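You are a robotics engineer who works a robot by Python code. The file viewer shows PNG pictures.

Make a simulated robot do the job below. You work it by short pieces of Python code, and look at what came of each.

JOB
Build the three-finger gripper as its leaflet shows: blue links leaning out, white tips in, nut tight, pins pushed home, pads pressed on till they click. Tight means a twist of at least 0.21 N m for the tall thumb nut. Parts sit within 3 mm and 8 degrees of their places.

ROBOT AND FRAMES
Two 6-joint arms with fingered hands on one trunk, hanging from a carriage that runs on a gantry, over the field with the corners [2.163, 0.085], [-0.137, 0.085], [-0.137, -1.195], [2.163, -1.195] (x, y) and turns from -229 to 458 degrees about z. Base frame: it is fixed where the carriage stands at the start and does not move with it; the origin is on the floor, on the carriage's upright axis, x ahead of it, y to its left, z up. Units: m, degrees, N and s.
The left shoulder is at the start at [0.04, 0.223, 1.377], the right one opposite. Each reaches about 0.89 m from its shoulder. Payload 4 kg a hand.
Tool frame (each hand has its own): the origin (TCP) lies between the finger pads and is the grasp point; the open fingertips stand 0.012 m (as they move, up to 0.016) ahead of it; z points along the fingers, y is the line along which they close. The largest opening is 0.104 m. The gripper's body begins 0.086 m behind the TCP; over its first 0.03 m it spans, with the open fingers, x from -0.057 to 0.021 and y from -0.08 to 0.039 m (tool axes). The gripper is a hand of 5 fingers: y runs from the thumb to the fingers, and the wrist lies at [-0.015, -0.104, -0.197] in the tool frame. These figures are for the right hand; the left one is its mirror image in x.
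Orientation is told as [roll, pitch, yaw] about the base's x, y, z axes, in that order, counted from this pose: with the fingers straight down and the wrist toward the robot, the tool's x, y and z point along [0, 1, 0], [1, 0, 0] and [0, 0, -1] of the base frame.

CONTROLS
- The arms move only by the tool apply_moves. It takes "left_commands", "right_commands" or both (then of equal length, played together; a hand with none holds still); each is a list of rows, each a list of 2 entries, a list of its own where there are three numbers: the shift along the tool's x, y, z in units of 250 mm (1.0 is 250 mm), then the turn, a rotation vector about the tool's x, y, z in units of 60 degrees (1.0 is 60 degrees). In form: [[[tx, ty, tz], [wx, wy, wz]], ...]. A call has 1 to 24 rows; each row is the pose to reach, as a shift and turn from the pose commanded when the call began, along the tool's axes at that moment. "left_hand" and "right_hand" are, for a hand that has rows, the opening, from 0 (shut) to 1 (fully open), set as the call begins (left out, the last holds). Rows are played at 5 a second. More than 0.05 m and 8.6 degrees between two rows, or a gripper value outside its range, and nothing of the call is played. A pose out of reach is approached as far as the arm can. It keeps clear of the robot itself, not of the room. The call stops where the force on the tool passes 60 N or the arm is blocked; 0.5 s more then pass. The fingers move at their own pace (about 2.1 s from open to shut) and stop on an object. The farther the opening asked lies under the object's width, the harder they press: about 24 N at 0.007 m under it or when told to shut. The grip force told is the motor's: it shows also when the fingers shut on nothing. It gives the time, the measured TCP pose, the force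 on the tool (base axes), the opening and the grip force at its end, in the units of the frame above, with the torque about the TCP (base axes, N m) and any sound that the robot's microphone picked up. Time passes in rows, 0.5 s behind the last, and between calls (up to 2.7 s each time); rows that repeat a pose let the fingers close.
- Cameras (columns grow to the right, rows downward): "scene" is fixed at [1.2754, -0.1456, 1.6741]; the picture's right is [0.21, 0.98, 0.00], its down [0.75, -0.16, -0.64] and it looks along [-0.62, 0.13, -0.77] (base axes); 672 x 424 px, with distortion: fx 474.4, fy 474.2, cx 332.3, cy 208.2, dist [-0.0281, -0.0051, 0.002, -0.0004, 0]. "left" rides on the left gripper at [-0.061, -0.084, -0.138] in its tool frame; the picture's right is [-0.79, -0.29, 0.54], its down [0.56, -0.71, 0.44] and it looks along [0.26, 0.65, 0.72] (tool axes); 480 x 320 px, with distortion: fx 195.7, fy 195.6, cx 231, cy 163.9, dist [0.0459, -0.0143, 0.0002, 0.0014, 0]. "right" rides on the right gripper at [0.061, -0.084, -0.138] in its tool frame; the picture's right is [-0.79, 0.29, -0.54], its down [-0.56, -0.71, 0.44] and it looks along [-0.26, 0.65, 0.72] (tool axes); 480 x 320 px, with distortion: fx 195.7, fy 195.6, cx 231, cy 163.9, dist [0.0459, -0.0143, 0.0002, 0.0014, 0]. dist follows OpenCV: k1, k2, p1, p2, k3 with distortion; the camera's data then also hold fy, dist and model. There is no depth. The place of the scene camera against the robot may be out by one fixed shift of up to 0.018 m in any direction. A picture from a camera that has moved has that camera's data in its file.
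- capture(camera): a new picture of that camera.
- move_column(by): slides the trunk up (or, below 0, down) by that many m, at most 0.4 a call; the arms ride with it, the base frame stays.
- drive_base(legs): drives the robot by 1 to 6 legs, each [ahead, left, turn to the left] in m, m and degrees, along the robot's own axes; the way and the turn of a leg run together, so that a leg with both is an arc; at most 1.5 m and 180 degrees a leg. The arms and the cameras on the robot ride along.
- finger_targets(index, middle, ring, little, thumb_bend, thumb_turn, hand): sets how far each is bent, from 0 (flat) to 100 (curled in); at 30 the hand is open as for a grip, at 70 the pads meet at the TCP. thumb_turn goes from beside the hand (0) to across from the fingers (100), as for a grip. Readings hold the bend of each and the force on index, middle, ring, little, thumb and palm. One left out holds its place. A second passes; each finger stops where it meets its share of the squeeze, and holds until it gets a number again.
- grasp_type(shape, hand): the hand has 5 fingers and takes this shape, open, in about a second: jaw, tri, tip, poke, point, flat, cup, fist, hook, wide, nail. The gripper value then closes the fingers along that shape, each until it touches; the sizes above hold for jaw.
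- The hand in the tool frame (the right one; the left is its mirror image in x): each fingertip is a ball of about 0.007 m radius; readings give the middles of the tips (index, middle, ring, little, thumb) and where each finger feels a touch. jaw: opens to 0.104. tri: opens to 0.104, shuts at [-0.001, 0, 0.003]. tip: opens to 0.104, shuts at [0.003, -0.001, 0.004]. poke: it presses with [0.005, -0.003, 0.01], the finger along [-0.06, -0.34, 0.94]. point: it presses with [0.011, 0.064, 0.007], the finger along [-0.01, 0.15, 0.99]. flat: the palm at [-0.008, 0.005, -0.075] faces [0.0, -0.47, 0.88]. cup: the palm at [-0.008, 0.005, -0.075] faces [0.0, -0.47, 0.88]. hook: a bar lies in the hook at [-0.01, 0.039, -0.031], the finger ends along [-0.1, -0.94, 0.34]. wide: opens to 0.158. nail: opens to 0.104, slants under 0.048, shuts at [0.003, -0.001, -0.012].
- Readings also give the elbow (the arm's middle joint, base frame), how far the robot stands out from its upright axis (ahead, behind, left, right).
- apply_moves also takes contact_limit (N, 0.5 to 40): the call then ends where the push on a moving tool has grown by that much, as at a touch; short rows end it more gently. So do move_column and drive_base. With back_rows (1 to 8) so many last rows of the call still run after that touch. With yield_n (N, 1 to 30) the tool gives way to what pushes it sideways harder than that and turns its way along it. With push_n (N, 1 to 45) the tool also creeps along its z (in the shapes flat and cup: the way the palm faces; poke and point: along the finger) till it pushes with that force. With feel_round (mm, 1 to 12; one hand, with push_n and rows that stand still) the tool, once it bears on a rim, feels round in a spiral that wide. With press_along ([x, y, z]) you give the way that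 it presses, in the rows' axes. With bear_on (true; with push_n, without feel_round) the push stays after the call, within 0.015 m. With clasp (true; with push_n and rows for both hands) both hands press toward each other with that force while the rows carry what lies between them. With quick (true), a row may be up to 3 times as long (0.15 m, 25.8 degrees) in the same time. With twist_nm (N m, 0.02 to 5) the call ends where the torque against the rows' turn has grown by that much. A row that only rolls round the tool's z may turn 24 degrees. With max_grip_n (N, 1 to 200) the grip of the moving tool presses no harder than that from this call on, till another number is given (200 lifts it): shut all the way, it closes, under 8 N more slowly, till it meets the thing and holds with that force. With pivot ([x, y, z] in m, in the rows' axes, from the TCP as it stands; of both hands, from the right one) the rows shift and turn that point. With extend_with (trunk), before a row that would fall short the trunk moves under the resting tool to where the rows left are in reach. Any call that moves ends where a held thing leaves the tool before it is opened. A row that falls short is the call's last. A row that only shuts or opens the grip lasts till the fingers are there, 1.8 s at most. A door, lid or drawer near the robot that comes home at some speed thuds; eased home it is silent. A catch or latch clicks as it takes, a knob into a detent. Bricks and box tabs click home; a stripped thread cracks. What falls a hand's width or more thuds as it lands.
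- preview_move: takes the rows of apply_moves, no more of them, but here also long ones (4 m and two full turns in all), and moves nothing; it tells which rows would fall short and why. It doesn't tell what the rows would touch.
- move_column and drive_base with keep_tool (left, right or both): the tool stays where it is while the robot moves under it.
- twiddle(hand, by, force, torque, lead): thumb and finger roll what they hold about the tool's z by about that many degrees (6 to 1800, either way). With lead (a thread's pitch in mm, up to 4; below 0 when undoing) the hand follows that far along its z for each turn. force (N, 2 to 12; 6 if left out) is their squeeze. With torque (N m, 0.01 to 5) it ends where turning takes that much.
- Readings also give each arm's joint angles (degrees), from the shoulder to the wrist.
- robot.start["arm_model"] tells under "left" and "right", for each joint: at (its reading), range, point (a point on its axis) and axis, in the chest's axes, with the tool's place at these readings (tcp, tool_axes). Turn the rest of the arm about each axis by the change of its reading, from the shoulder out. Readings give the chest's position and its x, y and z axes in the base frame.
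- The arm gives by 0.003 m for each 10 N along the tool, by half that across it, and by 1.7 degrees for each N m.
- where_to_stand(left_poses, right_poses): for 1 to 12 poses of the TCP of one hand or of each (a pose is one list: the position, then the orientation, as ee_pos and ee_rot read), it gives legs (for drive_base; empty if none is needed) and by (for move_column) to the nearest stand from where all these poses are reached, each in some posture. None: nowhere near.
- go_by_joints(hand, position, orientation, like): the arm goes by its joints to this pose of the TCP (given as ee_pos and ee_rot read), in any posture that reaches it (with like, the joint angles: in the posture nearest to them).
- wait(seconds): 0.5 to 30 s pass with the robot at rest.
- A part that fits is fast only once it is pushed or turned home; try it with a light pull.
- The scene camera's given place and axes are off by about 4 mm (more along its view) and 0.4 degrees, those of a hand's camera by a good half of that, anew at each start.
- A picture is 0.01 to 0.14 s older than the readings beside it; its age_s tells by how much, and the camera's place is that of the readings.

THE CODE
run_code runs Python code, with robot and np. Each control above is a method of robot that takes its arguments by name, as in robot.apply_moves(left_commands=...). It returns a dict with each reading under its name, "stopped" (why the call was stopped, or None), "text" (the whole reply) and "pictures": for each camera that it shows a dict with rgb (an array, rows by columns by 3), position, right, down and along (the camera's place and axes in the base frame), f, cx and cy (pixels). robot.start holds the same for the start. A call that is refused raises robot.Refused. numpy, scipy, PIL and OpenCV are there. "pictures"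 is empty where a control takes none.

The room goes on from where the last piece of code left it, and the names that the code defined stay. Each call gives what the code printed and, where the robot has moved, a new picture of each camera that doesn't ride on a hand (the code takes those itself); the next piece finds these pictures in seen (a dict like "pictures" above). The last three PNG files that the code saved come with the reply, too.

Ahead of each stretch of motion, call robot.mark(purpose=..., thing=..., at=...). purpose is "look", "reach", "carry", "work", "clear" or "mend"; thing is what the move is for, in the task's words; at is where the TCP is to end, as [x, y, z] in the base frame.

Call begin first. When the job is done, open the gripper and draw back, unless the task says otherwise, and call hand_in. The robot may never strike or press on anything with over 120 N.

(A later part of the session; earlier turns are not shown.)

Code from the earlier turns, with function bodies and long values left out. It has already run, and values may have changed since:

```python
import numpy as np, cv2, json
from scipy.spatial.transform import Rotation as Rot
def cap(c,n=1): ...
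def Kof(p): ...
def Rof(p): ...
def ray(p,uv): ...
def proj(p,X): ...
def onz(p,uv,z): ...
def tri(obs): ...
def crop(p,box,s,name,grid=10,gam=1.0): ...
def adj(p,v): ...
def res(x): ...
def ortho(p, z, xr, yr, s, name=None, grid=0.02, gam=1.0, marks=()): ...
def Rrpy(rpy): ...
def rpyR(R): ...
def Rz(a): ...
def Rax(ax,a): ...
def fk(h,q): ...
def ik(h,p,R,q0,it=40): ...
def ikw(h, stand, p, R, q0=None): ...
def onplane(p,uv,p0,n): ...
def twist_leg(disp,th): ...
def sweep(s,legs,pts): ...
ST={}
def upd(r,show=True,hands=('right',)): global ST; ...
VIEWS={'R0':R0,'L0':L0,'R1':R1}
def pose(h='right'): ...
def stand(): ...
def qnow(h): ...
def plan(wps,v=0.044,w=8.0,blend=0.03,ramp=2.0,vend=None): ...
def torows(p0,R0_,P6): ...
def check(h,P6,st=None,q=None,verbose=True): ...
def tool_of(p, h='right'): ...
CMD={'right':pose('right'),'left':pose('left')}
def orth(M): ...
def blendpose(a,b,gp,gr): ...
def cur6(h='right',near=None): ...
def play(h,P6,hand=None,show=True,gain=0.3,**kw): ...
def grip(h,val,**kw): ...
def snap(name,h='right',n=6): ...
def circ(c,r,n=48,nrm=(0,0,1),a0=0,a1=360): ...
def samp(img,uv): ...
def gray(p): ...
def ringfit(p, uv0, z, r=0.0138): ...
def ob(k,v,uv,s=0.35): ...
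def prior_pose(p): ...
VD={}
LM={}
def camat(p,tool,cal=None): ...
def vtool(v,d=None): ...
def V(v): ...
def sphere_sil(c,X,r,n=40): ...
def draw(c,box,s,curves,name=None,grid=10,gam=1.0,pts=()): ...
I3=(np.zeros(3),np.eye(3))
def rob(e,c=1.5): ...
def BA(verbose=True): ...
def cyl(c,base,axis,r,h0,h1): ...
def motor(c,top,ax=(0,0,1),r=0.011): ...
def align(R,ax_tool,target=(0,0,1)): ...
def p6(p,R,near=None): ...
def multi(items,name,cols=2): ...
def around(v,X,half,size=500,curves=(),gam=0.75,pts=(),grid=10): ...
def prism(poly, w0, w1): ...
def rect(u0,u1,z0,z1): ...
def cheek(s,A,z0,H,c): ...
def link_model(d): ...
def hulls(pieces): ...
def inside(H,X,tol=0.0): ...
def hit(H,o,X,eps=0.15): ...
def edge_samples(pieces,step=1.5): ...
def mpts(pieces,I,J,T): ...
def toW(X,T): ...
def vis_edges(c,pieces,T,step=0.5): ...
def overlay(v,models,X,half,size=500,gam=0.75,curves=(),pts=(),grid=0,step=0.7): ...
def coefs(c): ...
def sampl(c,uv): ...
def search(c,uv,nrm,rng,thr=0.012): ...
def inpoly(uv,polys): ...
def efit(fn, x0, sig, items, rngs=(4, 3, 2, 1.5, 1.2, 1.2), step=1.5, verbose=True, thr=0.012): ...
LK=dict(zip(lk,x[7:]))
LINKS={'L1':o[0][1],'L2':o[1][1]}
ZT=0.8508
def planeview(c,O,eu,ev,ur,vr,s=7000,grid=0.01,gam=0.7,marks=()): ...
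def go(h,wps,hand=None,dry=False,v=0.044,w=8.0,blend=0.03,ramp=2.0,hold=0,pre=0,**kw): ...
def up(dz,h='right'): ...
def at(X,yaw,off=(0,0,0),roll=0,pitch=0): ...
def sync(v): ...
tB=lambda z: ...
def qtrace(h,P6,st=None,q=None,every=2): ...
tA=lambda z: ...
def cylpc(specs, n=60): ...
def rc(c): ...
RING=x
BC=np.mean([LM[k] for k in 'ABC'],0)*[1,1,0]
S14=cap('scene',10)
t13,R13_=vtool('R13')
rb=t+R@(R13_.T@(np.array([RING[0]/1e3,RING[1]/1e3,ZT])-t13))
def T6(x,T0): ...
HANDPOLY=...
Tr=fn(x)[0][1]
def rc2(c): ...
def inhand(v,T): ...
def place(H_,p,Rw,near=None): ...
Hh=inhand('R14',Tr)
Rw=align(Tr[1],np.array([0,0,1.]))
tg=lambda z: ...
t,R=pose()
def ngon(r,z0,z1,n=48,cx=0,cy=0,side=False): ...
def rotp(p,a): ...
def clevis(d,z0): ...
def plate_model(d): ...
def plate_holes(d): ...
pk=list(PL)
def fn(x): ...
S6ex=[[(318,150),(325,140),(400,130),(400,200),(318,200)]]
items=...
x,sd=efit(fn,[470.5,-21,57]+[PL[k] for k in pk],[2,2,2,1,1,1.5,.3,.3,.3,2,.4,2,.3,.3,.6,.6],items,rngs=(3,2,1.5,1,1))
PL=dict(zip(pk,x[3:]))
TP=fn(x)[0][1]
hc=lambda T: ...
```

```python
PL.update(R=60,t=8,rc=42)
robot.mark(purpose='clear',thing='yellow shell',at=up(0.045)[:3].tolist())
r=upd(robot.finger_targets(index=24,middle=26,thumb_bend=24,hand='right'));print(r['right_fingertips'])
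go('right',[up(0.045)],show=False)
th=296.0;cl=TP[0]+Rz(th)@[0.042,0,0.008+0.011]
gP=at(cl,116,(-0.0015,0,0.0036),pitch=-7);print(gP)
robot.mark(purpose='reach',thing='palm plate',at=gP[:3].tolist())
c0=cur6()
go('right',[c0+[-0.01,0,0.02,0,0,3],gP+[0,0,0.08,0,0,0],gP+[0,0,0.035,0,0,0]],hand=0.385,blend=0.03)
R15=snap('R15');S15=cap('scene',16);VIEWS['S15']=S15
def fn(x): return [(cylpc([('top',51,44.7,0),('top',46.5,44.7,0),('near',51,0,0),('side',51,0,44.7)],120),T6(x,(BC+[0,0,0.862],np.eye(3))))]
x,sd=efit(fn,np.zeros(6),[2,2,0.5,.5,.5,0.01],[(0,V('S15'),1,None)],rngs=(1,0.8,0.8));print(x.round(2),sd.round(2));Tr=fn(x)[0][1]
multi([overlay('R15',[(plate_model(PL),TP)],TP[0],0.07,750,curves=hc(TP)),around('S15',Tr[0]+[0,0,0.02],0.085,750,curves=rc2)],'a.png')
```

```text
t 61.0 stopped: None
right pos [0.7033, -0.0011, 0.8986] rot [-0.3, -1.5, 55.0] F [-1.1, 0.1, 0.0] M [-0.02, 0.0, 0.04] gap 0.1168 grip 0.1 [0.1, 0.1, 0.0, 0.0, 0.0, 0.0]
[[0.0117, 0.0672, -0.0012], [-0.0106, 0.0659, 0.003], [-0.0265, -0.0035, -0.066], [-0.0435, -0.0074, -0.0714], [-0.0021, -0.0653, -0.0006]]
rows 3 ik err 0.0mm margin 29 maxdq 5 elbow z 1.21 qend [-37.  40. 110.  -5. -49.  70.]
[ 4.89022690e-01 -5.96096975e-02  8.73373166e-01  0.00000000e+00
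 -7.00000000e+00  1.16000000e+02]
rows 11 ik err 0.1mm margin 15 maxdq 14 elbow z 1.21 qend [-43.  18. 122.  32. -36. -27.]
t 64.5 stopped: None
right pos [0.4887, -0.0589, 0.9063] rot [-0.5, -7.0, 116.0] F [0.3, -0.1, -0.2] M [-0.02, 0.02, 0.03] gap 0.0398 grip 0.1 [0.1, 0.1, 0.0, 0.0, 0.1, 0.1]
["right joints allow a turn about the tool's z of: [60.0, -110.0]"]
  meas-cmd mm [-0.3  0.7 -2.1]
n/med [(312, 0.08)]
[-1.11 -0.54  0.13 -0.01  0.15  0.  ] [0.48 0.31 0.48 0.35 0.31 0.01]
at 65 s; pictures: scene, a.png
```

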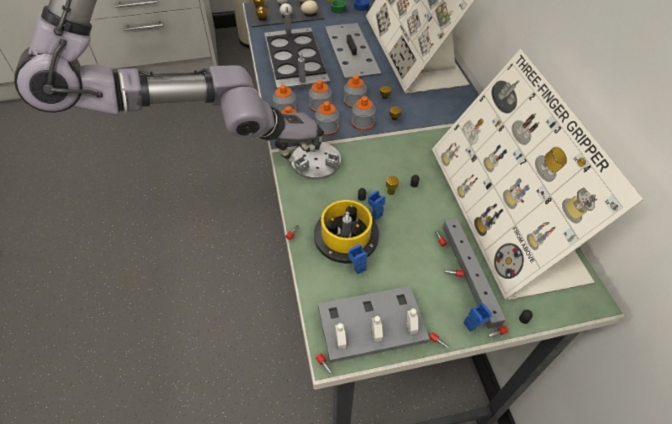

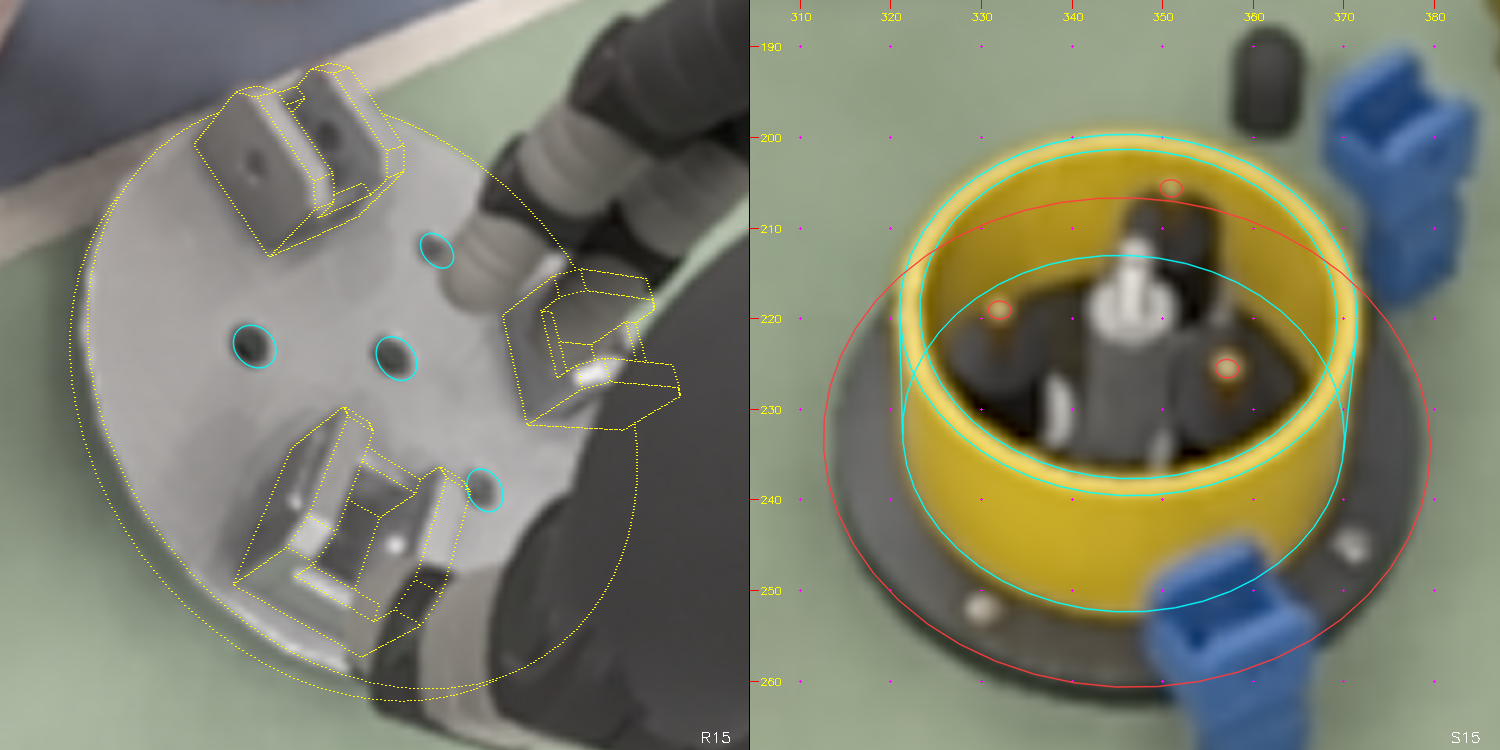

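```python
STATIC=np.array([(480,158),(440,148),(360,132),(310,110),(282,112),(268,130),(268,160),(256,172),(242,195),(236,212),(225,228),(226,256),(270,268),(308,236),(325,245),(400,320),(480,320)],float)
def handmask(v):
    p=VIEWS[v];h=p['hand'];c=camat(p,I3);sx=1 if h=='right' else -1
    m=np.zeros((320,480),np.uint8);st=STATIC.copy()
    if h=='left': st[:,0]=2*231-st[:,0]-2
    cv2.fillPoly(m,[st.round().astype(np.int32)],1)
    roots=[(0.013,0.036,-0.08),(-0.009,0.04,-0.08),None,None,(0.004,-0.04,-0.05)]
    for i,(tp,rt) in enumerate(zip(p['tips'],roots)):
        if rt is None: continue
        rt=np.array(rt)*[sx,1,1]
        for t in np.linspace(0,1,14):
            X=tp*(1-t)+rt*t+np.array([0,(0.006 if i<4 else -0.005)*np.sin(np.pi*t),0]);r=(0.008+0.004*min(1,2*t)) if i<4 else (0.0095+0.004*min(1,2*t))
            cv2.fillPoly(m,[proj(c,sphere_sil(c,X,r,16)).round().astype(np.int32)],1)
    return m
def hm(v):
    m=handmask(v);return lambda X,uv:m[np.clip(uv[:,1].round().astype(int),0,319),np.clip(uv[:,0].round().astype(int),0,479)]>0
def fitplate(T0,its,sig,rngs=(2,1.5,1,0.8)):
    pm,ph=plate_model(PL),plate_holes(PL)
    f=lambda x:[(pm,T6(x,T0)),(ph,T6(x,T0))]
    x,sd=efit(f,np.zeros(6),sig,[(o,V(v),w,ex) for v,w,ex in its for o in(0,1)],rngs=rngs);print(x.round(2),sd.round(2));return T6(x,T0)
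TP15=fitplate(TP,[('R15',1,hm('R15'))],[2,2,0.3,.1,.1,2])
CMD['right']=blendpose(CMD['right'],vtool('R15'),0.5,0)
th=np.degrees(np.arctan2(TP15[1][1,0],TP15[1][0,0]))+240;cl=TP15[0]+Rz(th)@[0.042,0,0.008+0.011]
gP=at(cl,th-180,(-0.0015,0,0.0036),pitch=-7);print(gP)
r=go('right',[gP+[0,0,0.012,0,0,0],gP],v=0.012,blend=0.004)
grip('right',0,max_grip_n=200);print(ST['right_fingertips'])
R16=snap('R16')
multi([overlay('R16',[(plate_model(PL),TP15)],TP[0],0.07,750,curves=hc(TP15)),crop(dict(rgb=R16['rgb']*(1-0.5*handmask('R16')[...,None])),(160,110,340,290),4,None)],'a.png')
```

```text
n/med [(491, 0.2), (58, 0.21)]
[-0.72 -0.02 -0.55 -0.02 -0.03  0.35] [0.1  0.18 0.22 0.09 0.09 0.13]
[ 4.88535906e-01 -5.95197646e-02  8.72825449e-01  0.00000000e+00
 -7.00000000e+00  1.16348777e+02]
rows 5 ik err 0.1mm margin 23 maxdq 2 elbow z 1.19 qend [-40.  16. 115.  36. -34. -34.]
t 65.9 stopped: None
right pos [0.49, -0.0579, 0.8737] rot [-0.2, -7.0, 116.3] F [-0.5, 0.3, -0.6] M [0.0, 0.0, -0.04] gap 0.0398 grip 0.1 [0.0, 0.1, 0.0, 0.0, 0.1, 0.0]
["right joints allow a turn about the tool's z of: [70.0, -120.0]"]
  meas-cmd mm [1.5 1.6 0.9]
t 67.6 stopped: None
right pos [0.49, -0.0583, 0.8734] rot [-0.1, -6.9, 116.3] F [0.0, -0.1, 0.3] M [-0.08, -0.04, -0.01] gap 0.0193 grip 23.5 [12.6, 10.3, 0.0, 0.0, 22.9, 0.0]
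["right joints allow a turn about the tool's z of: [70.0, -120.0]"]
  meas-cmd mm [1.  0.7 0.3]
[[0.0066, 0.017, 0.0043], [-0.0104, 0.017, 0.0028], [-0.0262, -0.007, -0.0604], [-0.043, -0.009, -0.067], [0.0001, -0.0193, 0.0032]]
at 68 s; pictures: scene, a.png
```

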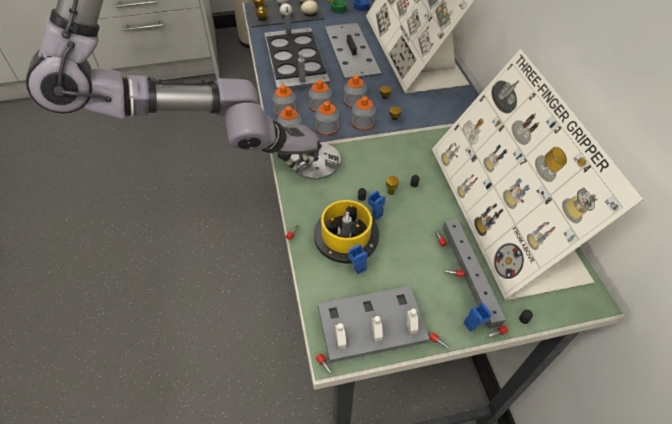

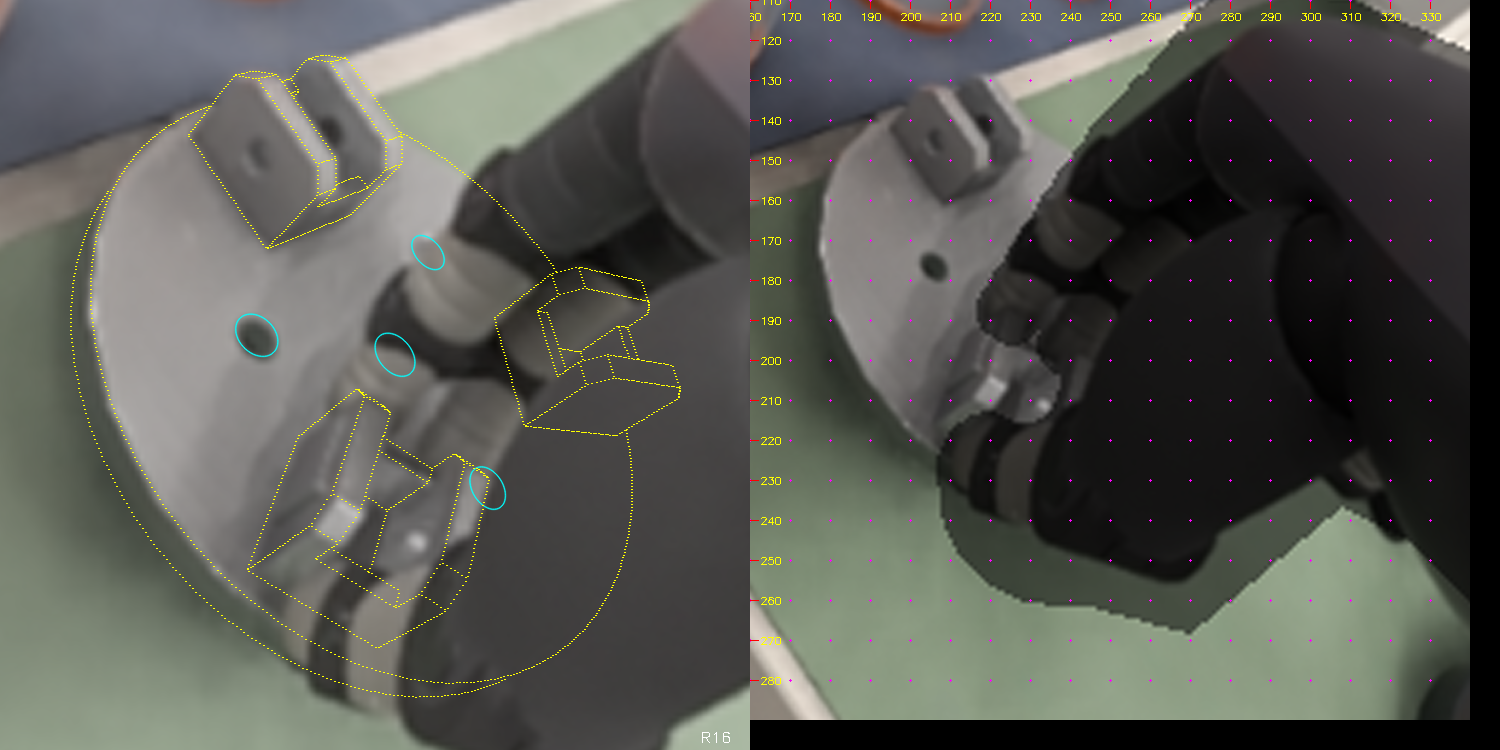

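```python
robot.mark(purpose='carry',thing='palm plate',at=[0.667,-0.021,0.93])
go('right',[up(0.03)],v=0.01);print(ST['right_fingertips'])
R17=snap('R17');S17=cap('scene',10);VIEWS['S17']=S17
Hp=inhand('R16',TP15);t,R=vtool('R17');T0=(t+R@Hp[0],R@Hp[1])
multi([overlay('R17',[(plate_model(PL),T0)],T0[0],0.07,750,curves=hc(T0)),overlay('S17',[(plate_model(PL),T0)],T0[0],0.08,750,curves=hc(T0))],'a.png')
```

```text
rows 5 ik err 0.1mm margin 23 maxdq 2 elbow z 1.19 qend [-42.  18. 121.  33. -36. -28.]
t 69.0 stopped: None
right pos [0.488, -0.0608, 0.9029] rot [-0.2, -6.6, 116.3] F [-0.2, -0.5, -2.4] M [-0.13, -0.01, -0.02] gap 0.0192 grip 24.0 [12.5, 10.8, 0.0, 0.1, 23.1, 0.0]
["right joints allow a turn about the tool's z of: [60.0, -110.0]"]
  meas-cmd mm [-1.  -1.8 -0.2]
[[0.0066, 0.017, 0.0043], [-0.0104, 0.017, 0.0028], [-0.0267, -0.0053, -0.0654], [-0.0427, -0.0086, -0.0701], [-0.0007, -0.0195, 0.0031]]
at 69 s; pictures: scene, a.png
```

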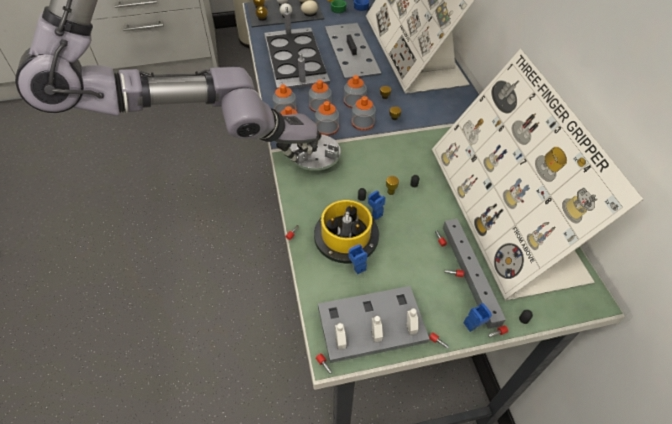

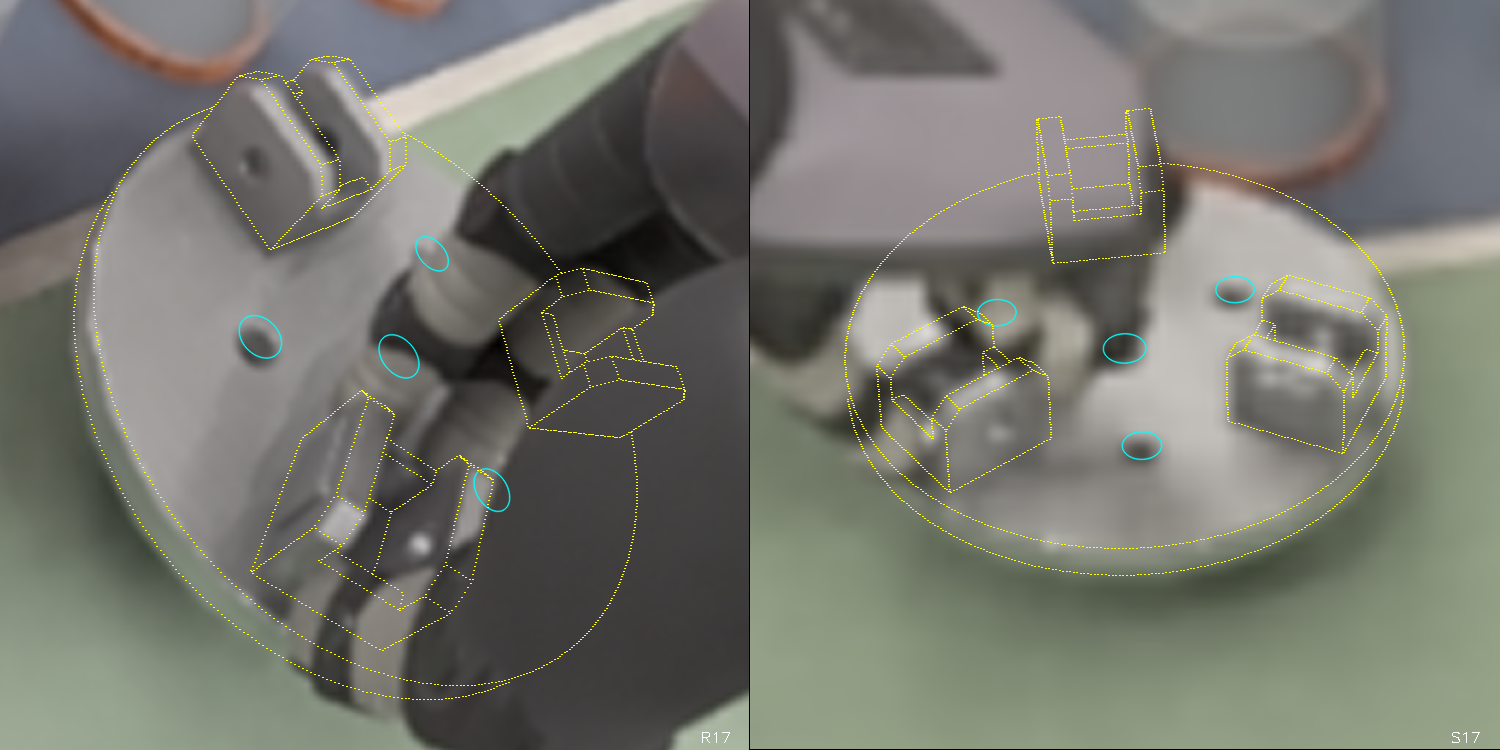

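```python
S17ex=[[(270,120),(322,120),(320,152),(312,160),(305,150),(290,165),(270,165)]]
T17=fitplate(T0,[('R17',1,hm('R17')),('S17',1,S17ex)],[2,2,2,2,2,2]);Hp=inhand('R17',T17)
tg=lambda z:place(Hp,BC+[0,0,z],Rz(-30),near=30);print(tg(0.936))
c0=cur6(near=116);a=c0.copy();a[2]=0.985
go('right',[a,tg(0.962),tg(0.936)],v=0.03,w=6.5,blend=0.025)
R18=snap('R18');S18=cap('scene',16);VIEWS['S18']=S18
t,R=vtool('R18');T0=(t+R@Hp[0],R@Hp[1]);print(T0[0])
multi([overlay('R18',[(plate_model(PL),T0)],T0[0],0.085,750,curves=hc(T0)),overlay('S18',[(plate_model(PL),T0)],T0[0],0.085,750,curves=hc(T0),grid=10)],'a.png')
```

```text
n/med [(376, 0.19), (17, 0.32), (413, 0.19), (32, 0.18)]
[ 1.15 -0.41 -1.36 -0.94 -1.91  0.33] [0.14 0.25 0.23 0.22 0.2  0.15]
[ 6.66188094e-01 -2.01423755e-02  9.59090575e-01  1.13330617e+00
 -8.57904844e+00  2.95220480e+01]
rows 18 ik err 0.0mm margin 10 maxdq 11 elbow z 1.18 qend [-32.  20. 113. -29. -67.  83.]
t 73.2 stopped: None
right pos [0.6652, -0.0193, 0.9589] rot [1.2, -8.3, 29.5] F [-0.3, 0.5, -3.3] M [-0.05, 0.12, -0.01] gap 0.0191 grip 24.7 [12.5, 10.2, 0.0, 0.0, 22.8, 0.0]
["right joints allow a turn about the tool's z of: [70.0, -100.0]"]
  meas-cmd mm [-1.   0.8 -0.2]
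[7.02138439e-01 5.91120251e-04 9.35597219e-01]
at 73 s; pictures: scene, a.png
```

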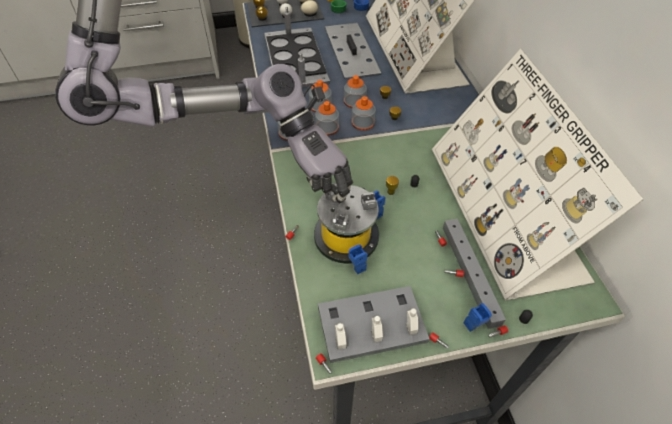

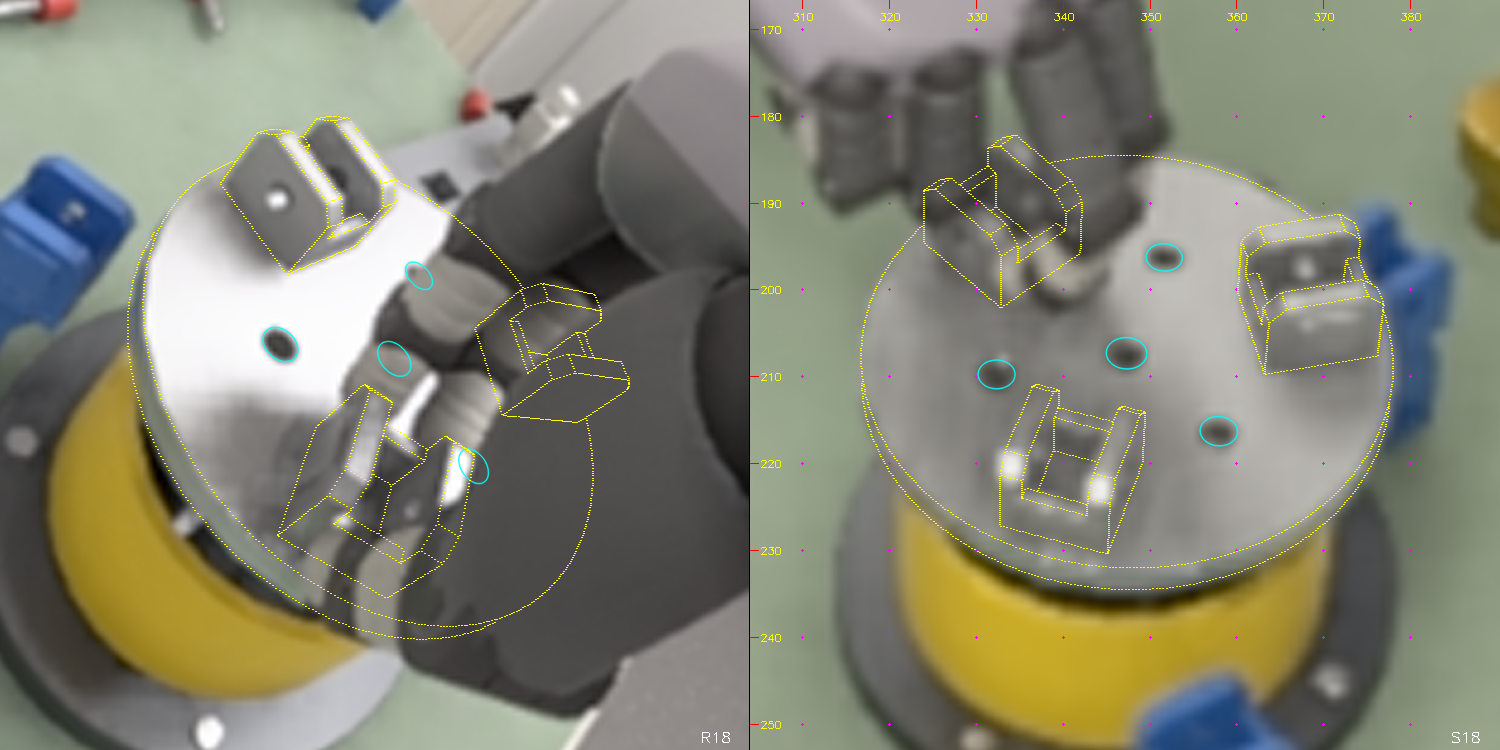

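```python
def fn(x): return [(cylpc([('top',x[2],x[3],0)],150),(np.array([x[0]/1e3,x[1]/1e3,ZT]),np.eye(3)))]
x,sd=efit(fn,[703.1,0,68,10.5],[1,1,1,1],[(0,V(v),1,hm(v) if v[0]=='R' and v!='R0' else None) for v in('S0','R0','R4','R5','R6','R9','L0')],rngs=(1.5,1,0.8));print(x.round(2),sd.round(2))
BASE=(cylpc([('top',x[2],x[3],0)],150),(np.array([x[0]/1e3,x[1]/1e3,ZT]),np.eye(3)))
LMOD=link_model(LK)
def localize(v,models,ex=None,sp=0.5,sr=0.1,rngs=(1.5,1,0.8),occl=()):
    # refine the tool pose of view v against known models
    VD.pop(v,None);c=V(v);t,R=vtool(v);m=hm(v)
    OH=[(hulls(pc),T) for pc,T in occl]
    def exf(X,uv):
        b=m(X,uv)
        if ex is not None: b|=inpoly(uv,ex)
        for H,T in OH: b|=hit(H,T[1].T@(c['position']-T[0])*1e3,(X-T[0])@T[1]*1e3,eps=1.5)
        return b
    def f(x):
        dR=Rot.from_rotvec(np.radians(x[3:])).as_matrix();return [(pc,(t+dR@(T[0]-t)+x[:3]*1e-3,dR@T[1])) for pc,T in models]
    x,sd=efit(f,np.zeros(6),[sp]*3+[sr]*3,[(i,c,0.6,exf) for i in range(len(models))],rngs=rngs)
    VD[v]=-np.r_[x[:3]*1e-3,np.radians(x[3:])];print(v,'tool shift mm/deg',(-x).round(2),'sd',sd.round(2))
localize('R18',[BASE,(LMOD,LINKS['L2'])],occl=[(plate_model(PL),T0),([ngon(51,0,45)],Tr)])
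t,R=vtool('R18');T0=(t+R@Hp[0],R@Hp[1])
T18=fitplate(T0,[('R18',1,hm('R18')),('S18',1,[[(300,170),(353,170),(352,192),(344,203),(330,203),(300,200)]])],[1.5]*3+[1,1,1],rngs=(1.5,1,0.8))
print(T18[0],Rot.from_matrix(T18[1]).as_euler('xyz',degrees=True),LM['post'])
```

```text
n/med [(131, 0.21), (137, 0.17), (125, 0.2), (110, 0.28), (92, 0.23), (141, 0.21), (123, 0.32)]
[ 7.0285e+02 -3.6000e-01  6.7450e+01  1.1420e+01] [0.07 0.08 0.06 0.13]
n/med [(65, 0.57), (264, 0.18)]
R18 tool shift mm/deg [ 0.84  0.11  0.8   0.04 -0.03 -0.05] sd [0.28 0.25 0.38 0.09 0.1  0.09]
n/med [(369, 0.19), (16, 0.19), (611, 0.2), (64, 0.16)]
[ 0.17 -0.37 -0.27 -0.13  0.24 -0.38] [0.17 0.1  0.15 0.21 0.23 0.13]
[7.03172234e-01 3.10744346e-04 9.36155066e-01] [ -0.41069938   0.32397962 -30.42278824] [ 7.03374427e-01 -3.28816237e-04  9.27010022e-01]
at 73 s; pictures: none, as the robot has not moved
```

```python
BC=np.array([0.7031,-0.0002,0]);Hp=inhand('R18',T18);CMD['right']=vtool('R18')
tg=lambda z:place(Hp,BC+[0,0,z],Rz(-30),near=30)
r=go('right',[tg(0.931),tg(0.902)],v=0.004,ramp=0,blend=0.002,contact_limit=5)
t,R=pose();print('plate foot',t+R@Hp[0])
R19=snap('R19');S19=cap('scene',12);VIEWS['S19']=S19
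t,R=vtool('R19');T0=(t+R@Hp[0],R@Hp[1]);TPL=(BC+[0,0,0.907],Rz(-30))
multi([overlay('R19',[(plate_model(PL),TPL)],T0[0],0.085,750,curves=hc(TPL)),overlay('S19',[(plate_model(PL),TPL)],T0[0],0.085,750,curves=hc(TPL),grid=10)],'a.png')
```

```text
rows 9 ik err 0.1mm margin 31 maxdq 1 elbow z 1.17 qend [-31.  17. 106. -32. -61.  85.]
t 75.6 stopped: stopped in row 9 (right hand): the force on the tool changed by as much as was asked; the commanded pose now lies on the row's line, as far along as the tool got
right pos [0.6653, -0.0207, 0.9316] rot [1.0, -9.1, 29.9] F [-0.2, 0.1, -0.4] M [-0.01, 0.07, 0.05] gap 0.0185 grip 24.5 [13.0, 9.5, 0.2, 0.1, 22.7, 0.0]
["right joints allow a turn about the tool's z of: [80.0, -210.0]", "stopped in row 9 (right hand): the force on the tool changed by as much as was asked; the commanded pose now lies on the row's line, as far along as the tool got"]
plate foot [ 7.02466976e-01 -7.21842877e-04  9.08624846e-01]
at 76 s; pictures: scene, a.png
```

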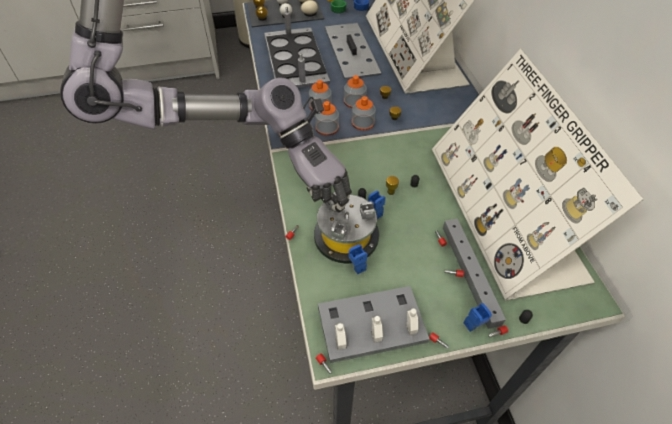

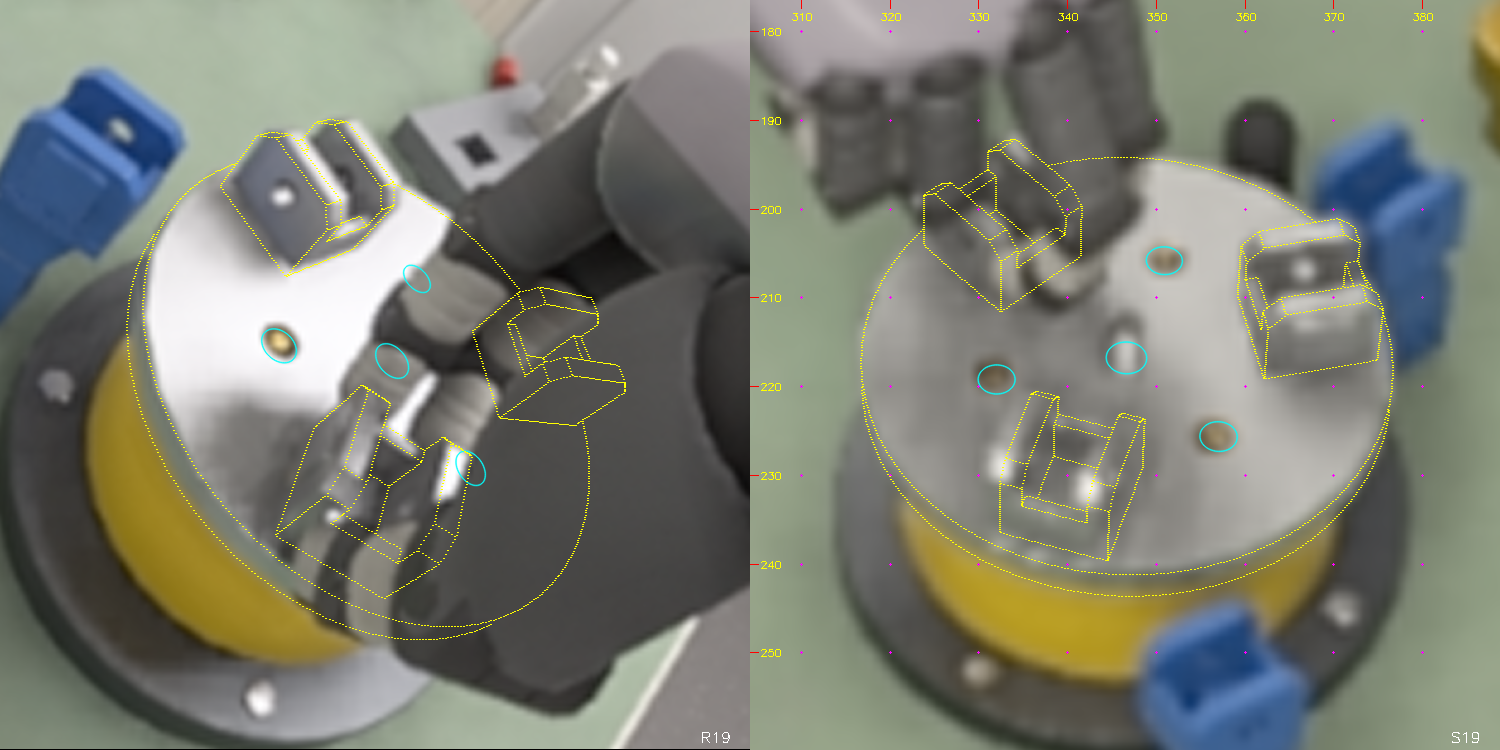

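```python
robot.mark(purpose='clear',thing='palm plate',at=up(0.05)[:3].tolist())
grip('right',0.33,show=False)
go('right',[up(0.05)])
S20=cap('scene',16);VIEWS['S20']=S20;R20=snap('R20')
def nutpc(rh,rs,H,h1,hs): return cylpc([('top',rh,H,0),('side',rh,h1,H),('near',rh,h1,0),('side',rs,0,hs),('near',rs,0,0)],50)
def fn(x): return [(nutpc(*x[2:6],x[5]*0.5),(np.array([x[0]/1e3,x[1]/1e3,ZT]),np.eye(3)))]
x,sd=efit(fn,[603,127,12.5,7,37,20],[2,2,1,1,3,3],[(0,V(v),1,None) for v in('S0','R4','R5','R6','L0')],rngs=(2.5,2,1.5,1,0.8));print(x.round(1),sd.round(2));NUT=x
def nutc(c,b,ax=(0,0,1)): return cyl(c,b,ax,NUT[2]/1e3,NUT[5]/1e3,NUT[4]/1e3)+cyl(c,b,ax,NUT[3]/1e3,0,NUT[5]/1e3)
NB=np.array([x[0]/1e3,x[1]/1e3,ZT])
multi([around(v,NB+[0,0,0.018],0.028,480,curves=lambda c:nutc(c,NB)) for v in('S0','R4','R5','R6','R20','R18')],'a.png',3)
crop(R20,(0,0,480,320),3,'c.png',grid=20)
```

```text
rows 3 ik err 0.0mm margin 26 maxdq 5 elbow z 1.17 qend [-33.  22. 118. -27. -70.  82.]
t 78.1 stopped: None
right pos [0.6667, -0.0212, 0.9815] rot [1.1, -9.2, 29.9] F [-0.2, 0.7, -0.4] M [0.01, 0.0, 0.03] gap 0.0348 grip 0.0 [0.0, 0.0, 0.0, 0.1, 0.0, 0.1]
["right joints allow a turn about the tool's z of: [70.0, -60.0]"]
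  meas-cmd mm [ 1.4 -0.5 -0.1]
n/med [(139, 0.27), (139, 0.14), (140, 0.18), (89, 0.25), (94, 0.58)]
[604.1 126.6  13.7   8.4  38.9  23.6] [0.17 0.22 0.11 0.19 0.24 0.38]
at 78 s; pictures: scene, a.png, c.png
```

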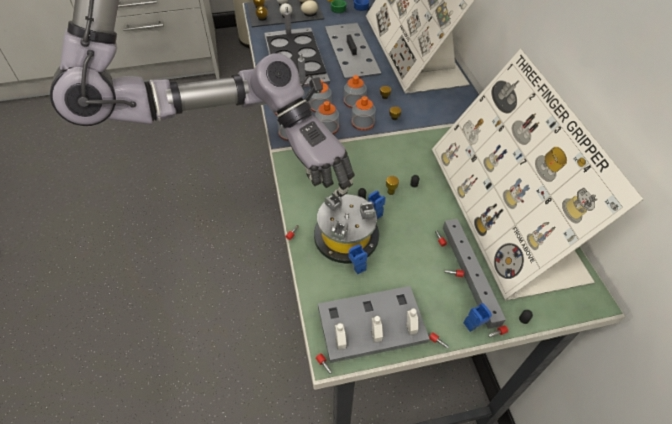

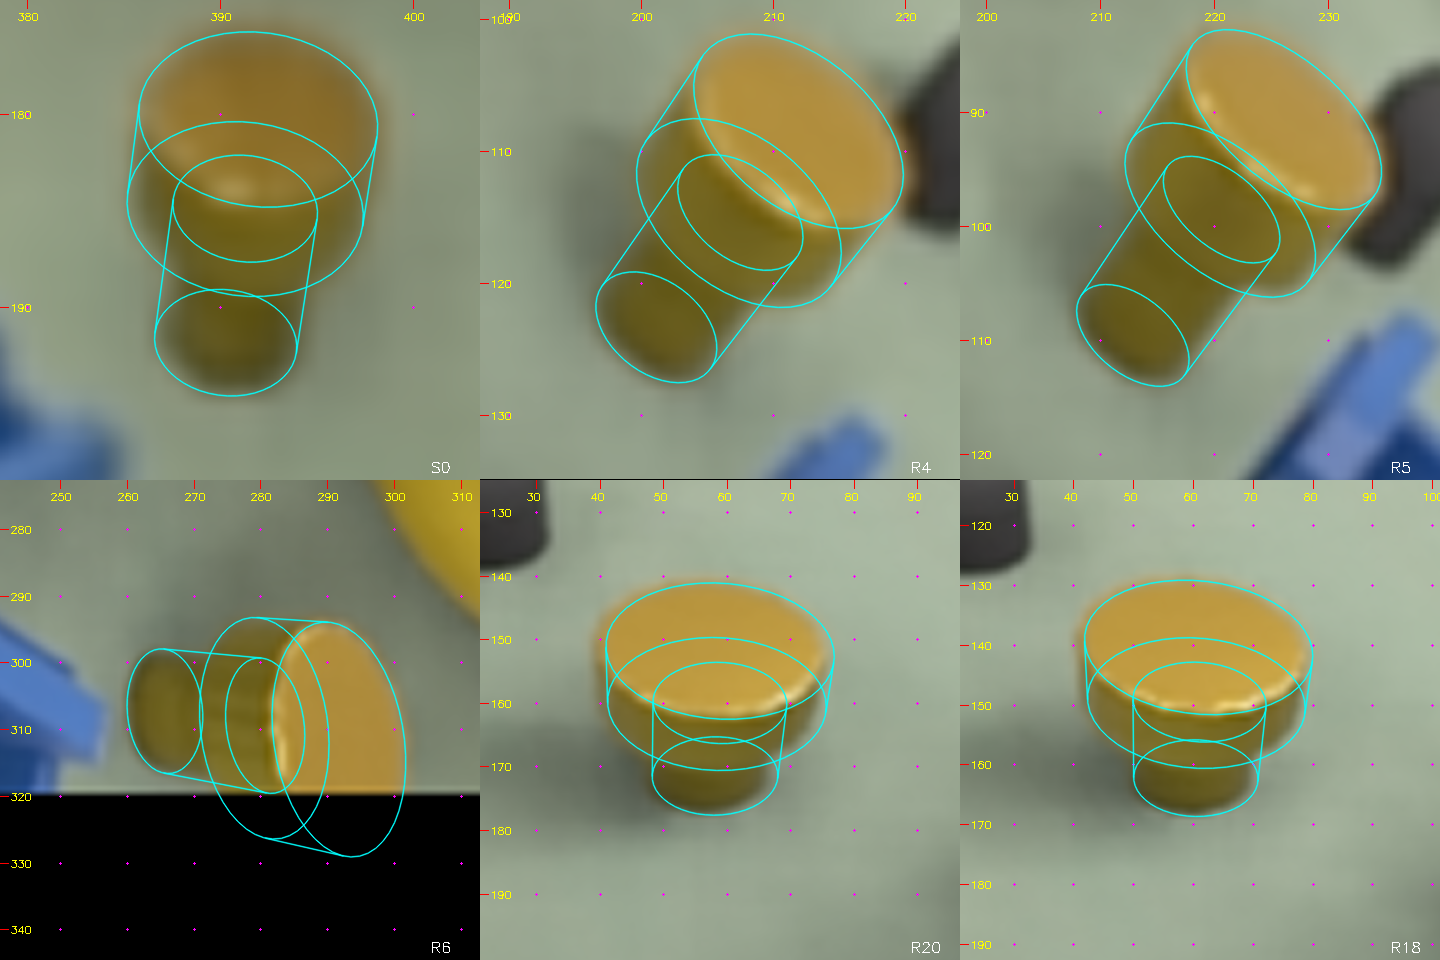

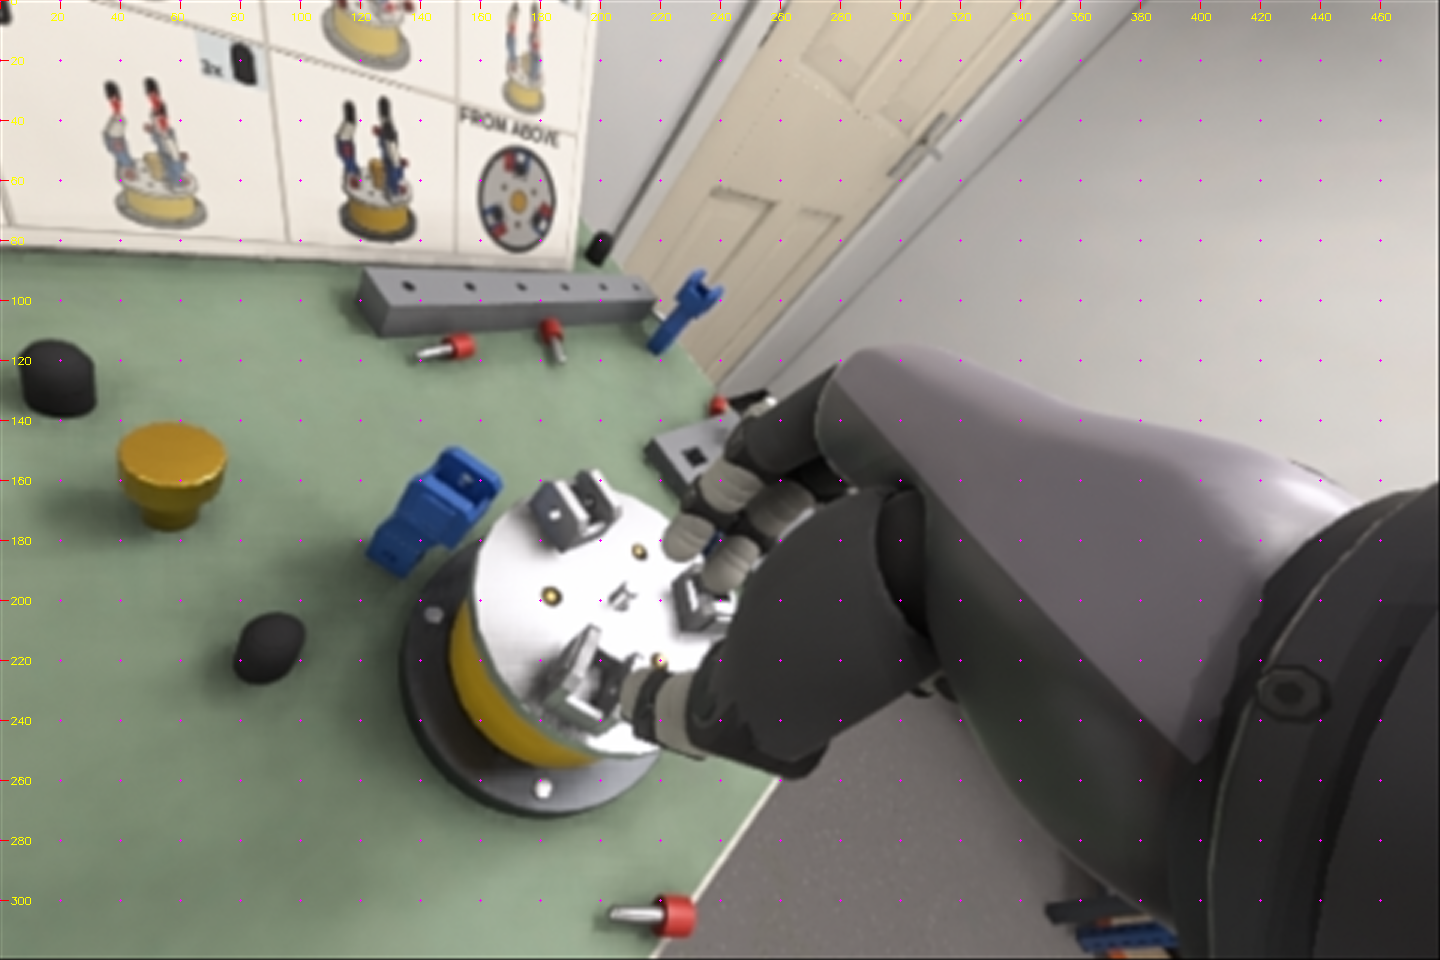

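```python
gN=at([NB[0],NB[1],0.8835],85,(0.0035,0,0.0035))
robot.mark(purpose='reach',thing='thumb nut',at=gN[:3].tolist())
r=upd(robot.grasp_type(shape='tip',hand='right'));print(r['right_fingertips'],r['right_bend'])
go('right',[gN+[0,0,0.095,0,0,0],gN+[0,0,0.032,0,0,0]],hand=0.42,blend=0.03,v=0.035,w=7)
print(ST['right_fingertips'])
R21=snap('R21');S21=cap('scene',16);VIEWS['S21']=S21
def fn(x): return [(nutpc(*NUT[2:6],NUT[5]*0.5),(np.array([x[0]/1e3,x[1]/1e3,ZT]),np.eye(3)))]
x,sd=efit(fn,NUT[:2],[2,2],[(0,V('R21'),1,hm('R21'))],rngs=(2.5,2,1.5,1,0.8));print(x.round(1),sd.round(2));NB1=np.array([x[0]/1e3,x[1]/1e3,ZT])
TPL=fitplate(TPL,[('S21',1,None),('S20',1,None),('R20',1,hm('R20'))],[1.5,1.5,1.5,0.5,0.5,2]);print(TPL[0],Rot.from_matrix(TPL[1]).as_euler('xyz',degrees=True))
multi([around('R21',NB+[0,0,0.03],0.05,700,curves=lambda c:nutc(c,NB1)),overlay('S21',[(plate_model(PL),TPL)],TPL[0],0.075,700,curves=hc(TPL),grid=10)],'a.png')
```

```text
t 79.0 stopped: None
right pos [0.6665, -0.0208, 0.9813] rot [0.9, -9.2, 29.8] F [-0.7, 0.0, 0.5] M [0.03, -0.01, -0.03] gap 0.0923 grip 0.0 [0.1, 0.1, 0.0, 0.0, 0.0, 0.0]
[[0.0118, 0.0573, 0.0026], [-0.0098, -0.0038, -0.0433], [-0.0256, -0.0072, -0.0543], [-0.0414, -0.0102, -0.0618], [-0.0006, -0.059, 0.0021]] [32.0, 90.0, 95.0, 96.0, 36.0, 98.0]
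rows 11 ik err 0.0mm margin 26 maxdq 10 elbow z 1.15 qend [-10.  21.  99.  14. -52.  11.]
t 82.1 stopped: None
right pos [0.6084, 0.1271, 0.9173] rot [-0.4, 0.0, 85.1] F [0.2, 0.3, 1.2] M [-0.04, -0.02, 0.02] gap 0.045 grip 0.0 [0.1, 0.1, 0.0, 0.1, 0.0, 0.0]
["right joints allow a turn about the tool's z of: [170.0, -160.0]"]
  meas-cmd mm [ 0.8  0.9 -1.7]
[[0.0074, 0.0278, 0.0037], [-0.0096, -0.0032, -0.0475], [-0.0256, -0.0072, -0.0543], [-0.0414, -0.0102, -0.0618], [-0.0002, -0.0299, 0.003]]
n/med [(132, 0.18)]
[602.8 127.1] [0.12 0.12]
n/med [(815, 0.2), (60, 0.2), (812, 0.19), (63, 0.2), (583, 0.29), (50, 0.19)]
[ 0.   -0.32  0.72 -0.22  0.1  -1.64] [0.1  0.08 0.1  0.16 0.17 0.1 ]
[ 7.03102103e-01 -5.20417899e-04  9.07717857e-01] [-2.42857608e-01 -2.74976097e-02 -3.16426117e+01]
at 82 s; pictures: scene, a.png
```

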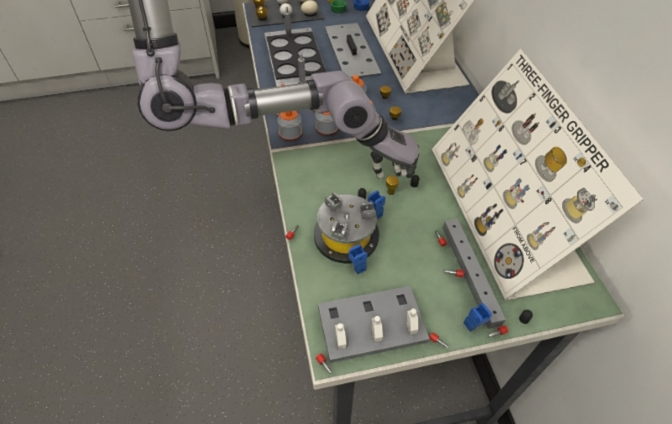

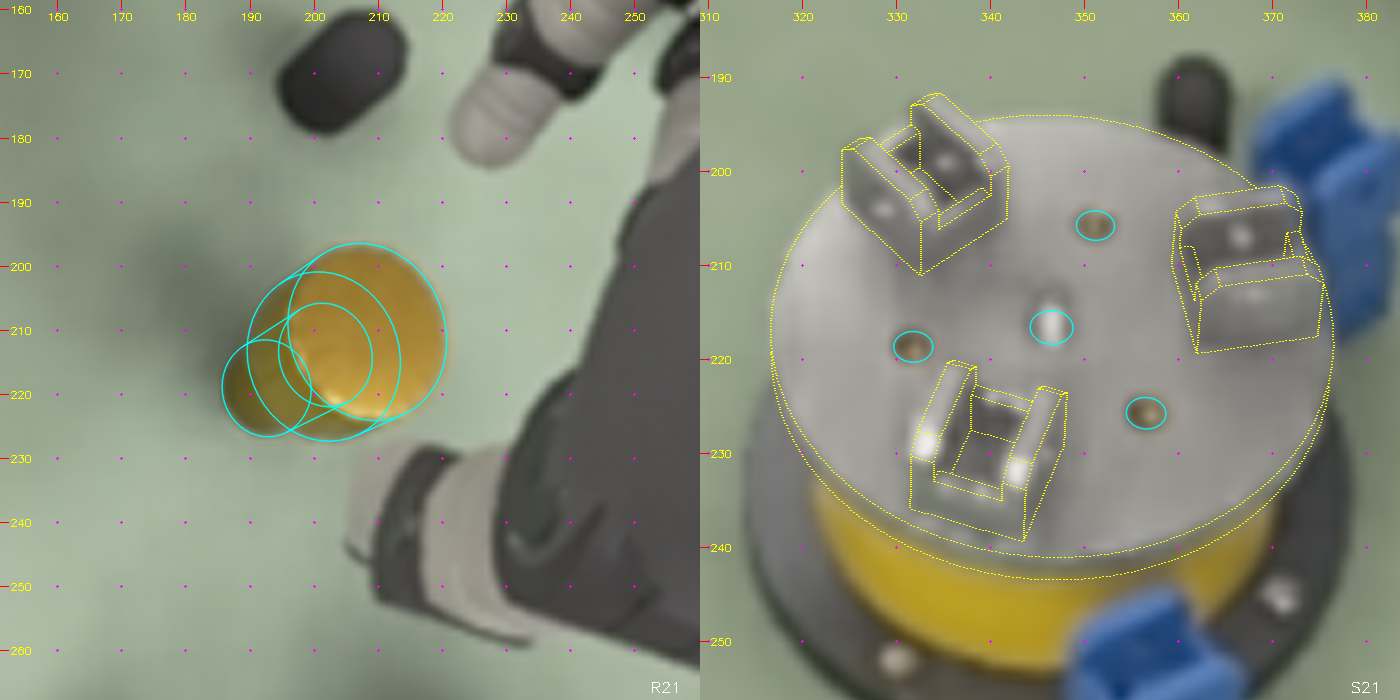

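```python
CMD['right']=blendpose(CMD['right'],vtool('R21'),0.5,0)
NB=(NB1*2+NB)/3
gN=at([NB[0],NB[1],0.8835],85,(0.0033,-0.0007,0.0035))
go('right',[gN],v=0.013)
grip('right',0,max_grip_n=9);print(ST['right_fingertips'])
R22=snap('R22');t,R=vtool('R22');Hn=inhand('R22',(NB,np.eye(3)));print(Hn[0])
multi([around('R22',NB+[0,0,0.03],0.04,700,curves=lambda c:nutc(c,NB))],'a.png',1)
```

```text
rows 4 ik err 0.1mm margin 42 maxdq 2 elbow z 1.14 qend [ -8.  19.  92.  14. -47.   9.]
t 83.2 stopped: None
right pos [0.6069, 0.1274, 0.8856] rot [-0.3, 0.0, 85.0] F [0.7, -0.4, 0.6] M [0.0, -0.02, -0.04] gap 0.045 grip 0.0 [0.1, 0.0, 0.1, 0.0, 0.1, 0.1]
["right joints allow a turn about the tool's z of: [170.0, -160.0]"]
  meas-cmd mm [ 0.3  0.1 -1.4]
t 84.7 stopped: None
right pos [0.607, 0.1275, 0.8861] rot [-0.4, 0.0, 84.8] F [-0.7, 0.7, -0.7] M [0.02, -0.03, -0.02] gap 0.0253 grip 9.7 [5.0, 0.0, 0.0, 0.1, 4.9, 0.0]
["right joints allow a turn about the tool's z of: [170.0, -160.0]"]
  meas-cmd mm [ 0.3  0.2 -0.5]
[[0.0071, 0.0167, 0.0045], [-0.0103, -0.0037, -0.0492], [-0.0258, -0.0072, -0.0567], [-0.0421, -0.0092, -0.0632], [-0.0001, -0.0215, 0.0033]]
[ 0.00404564 -0.00081208  0.03608986]
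at 85 s; pictures: scene, a.png
```

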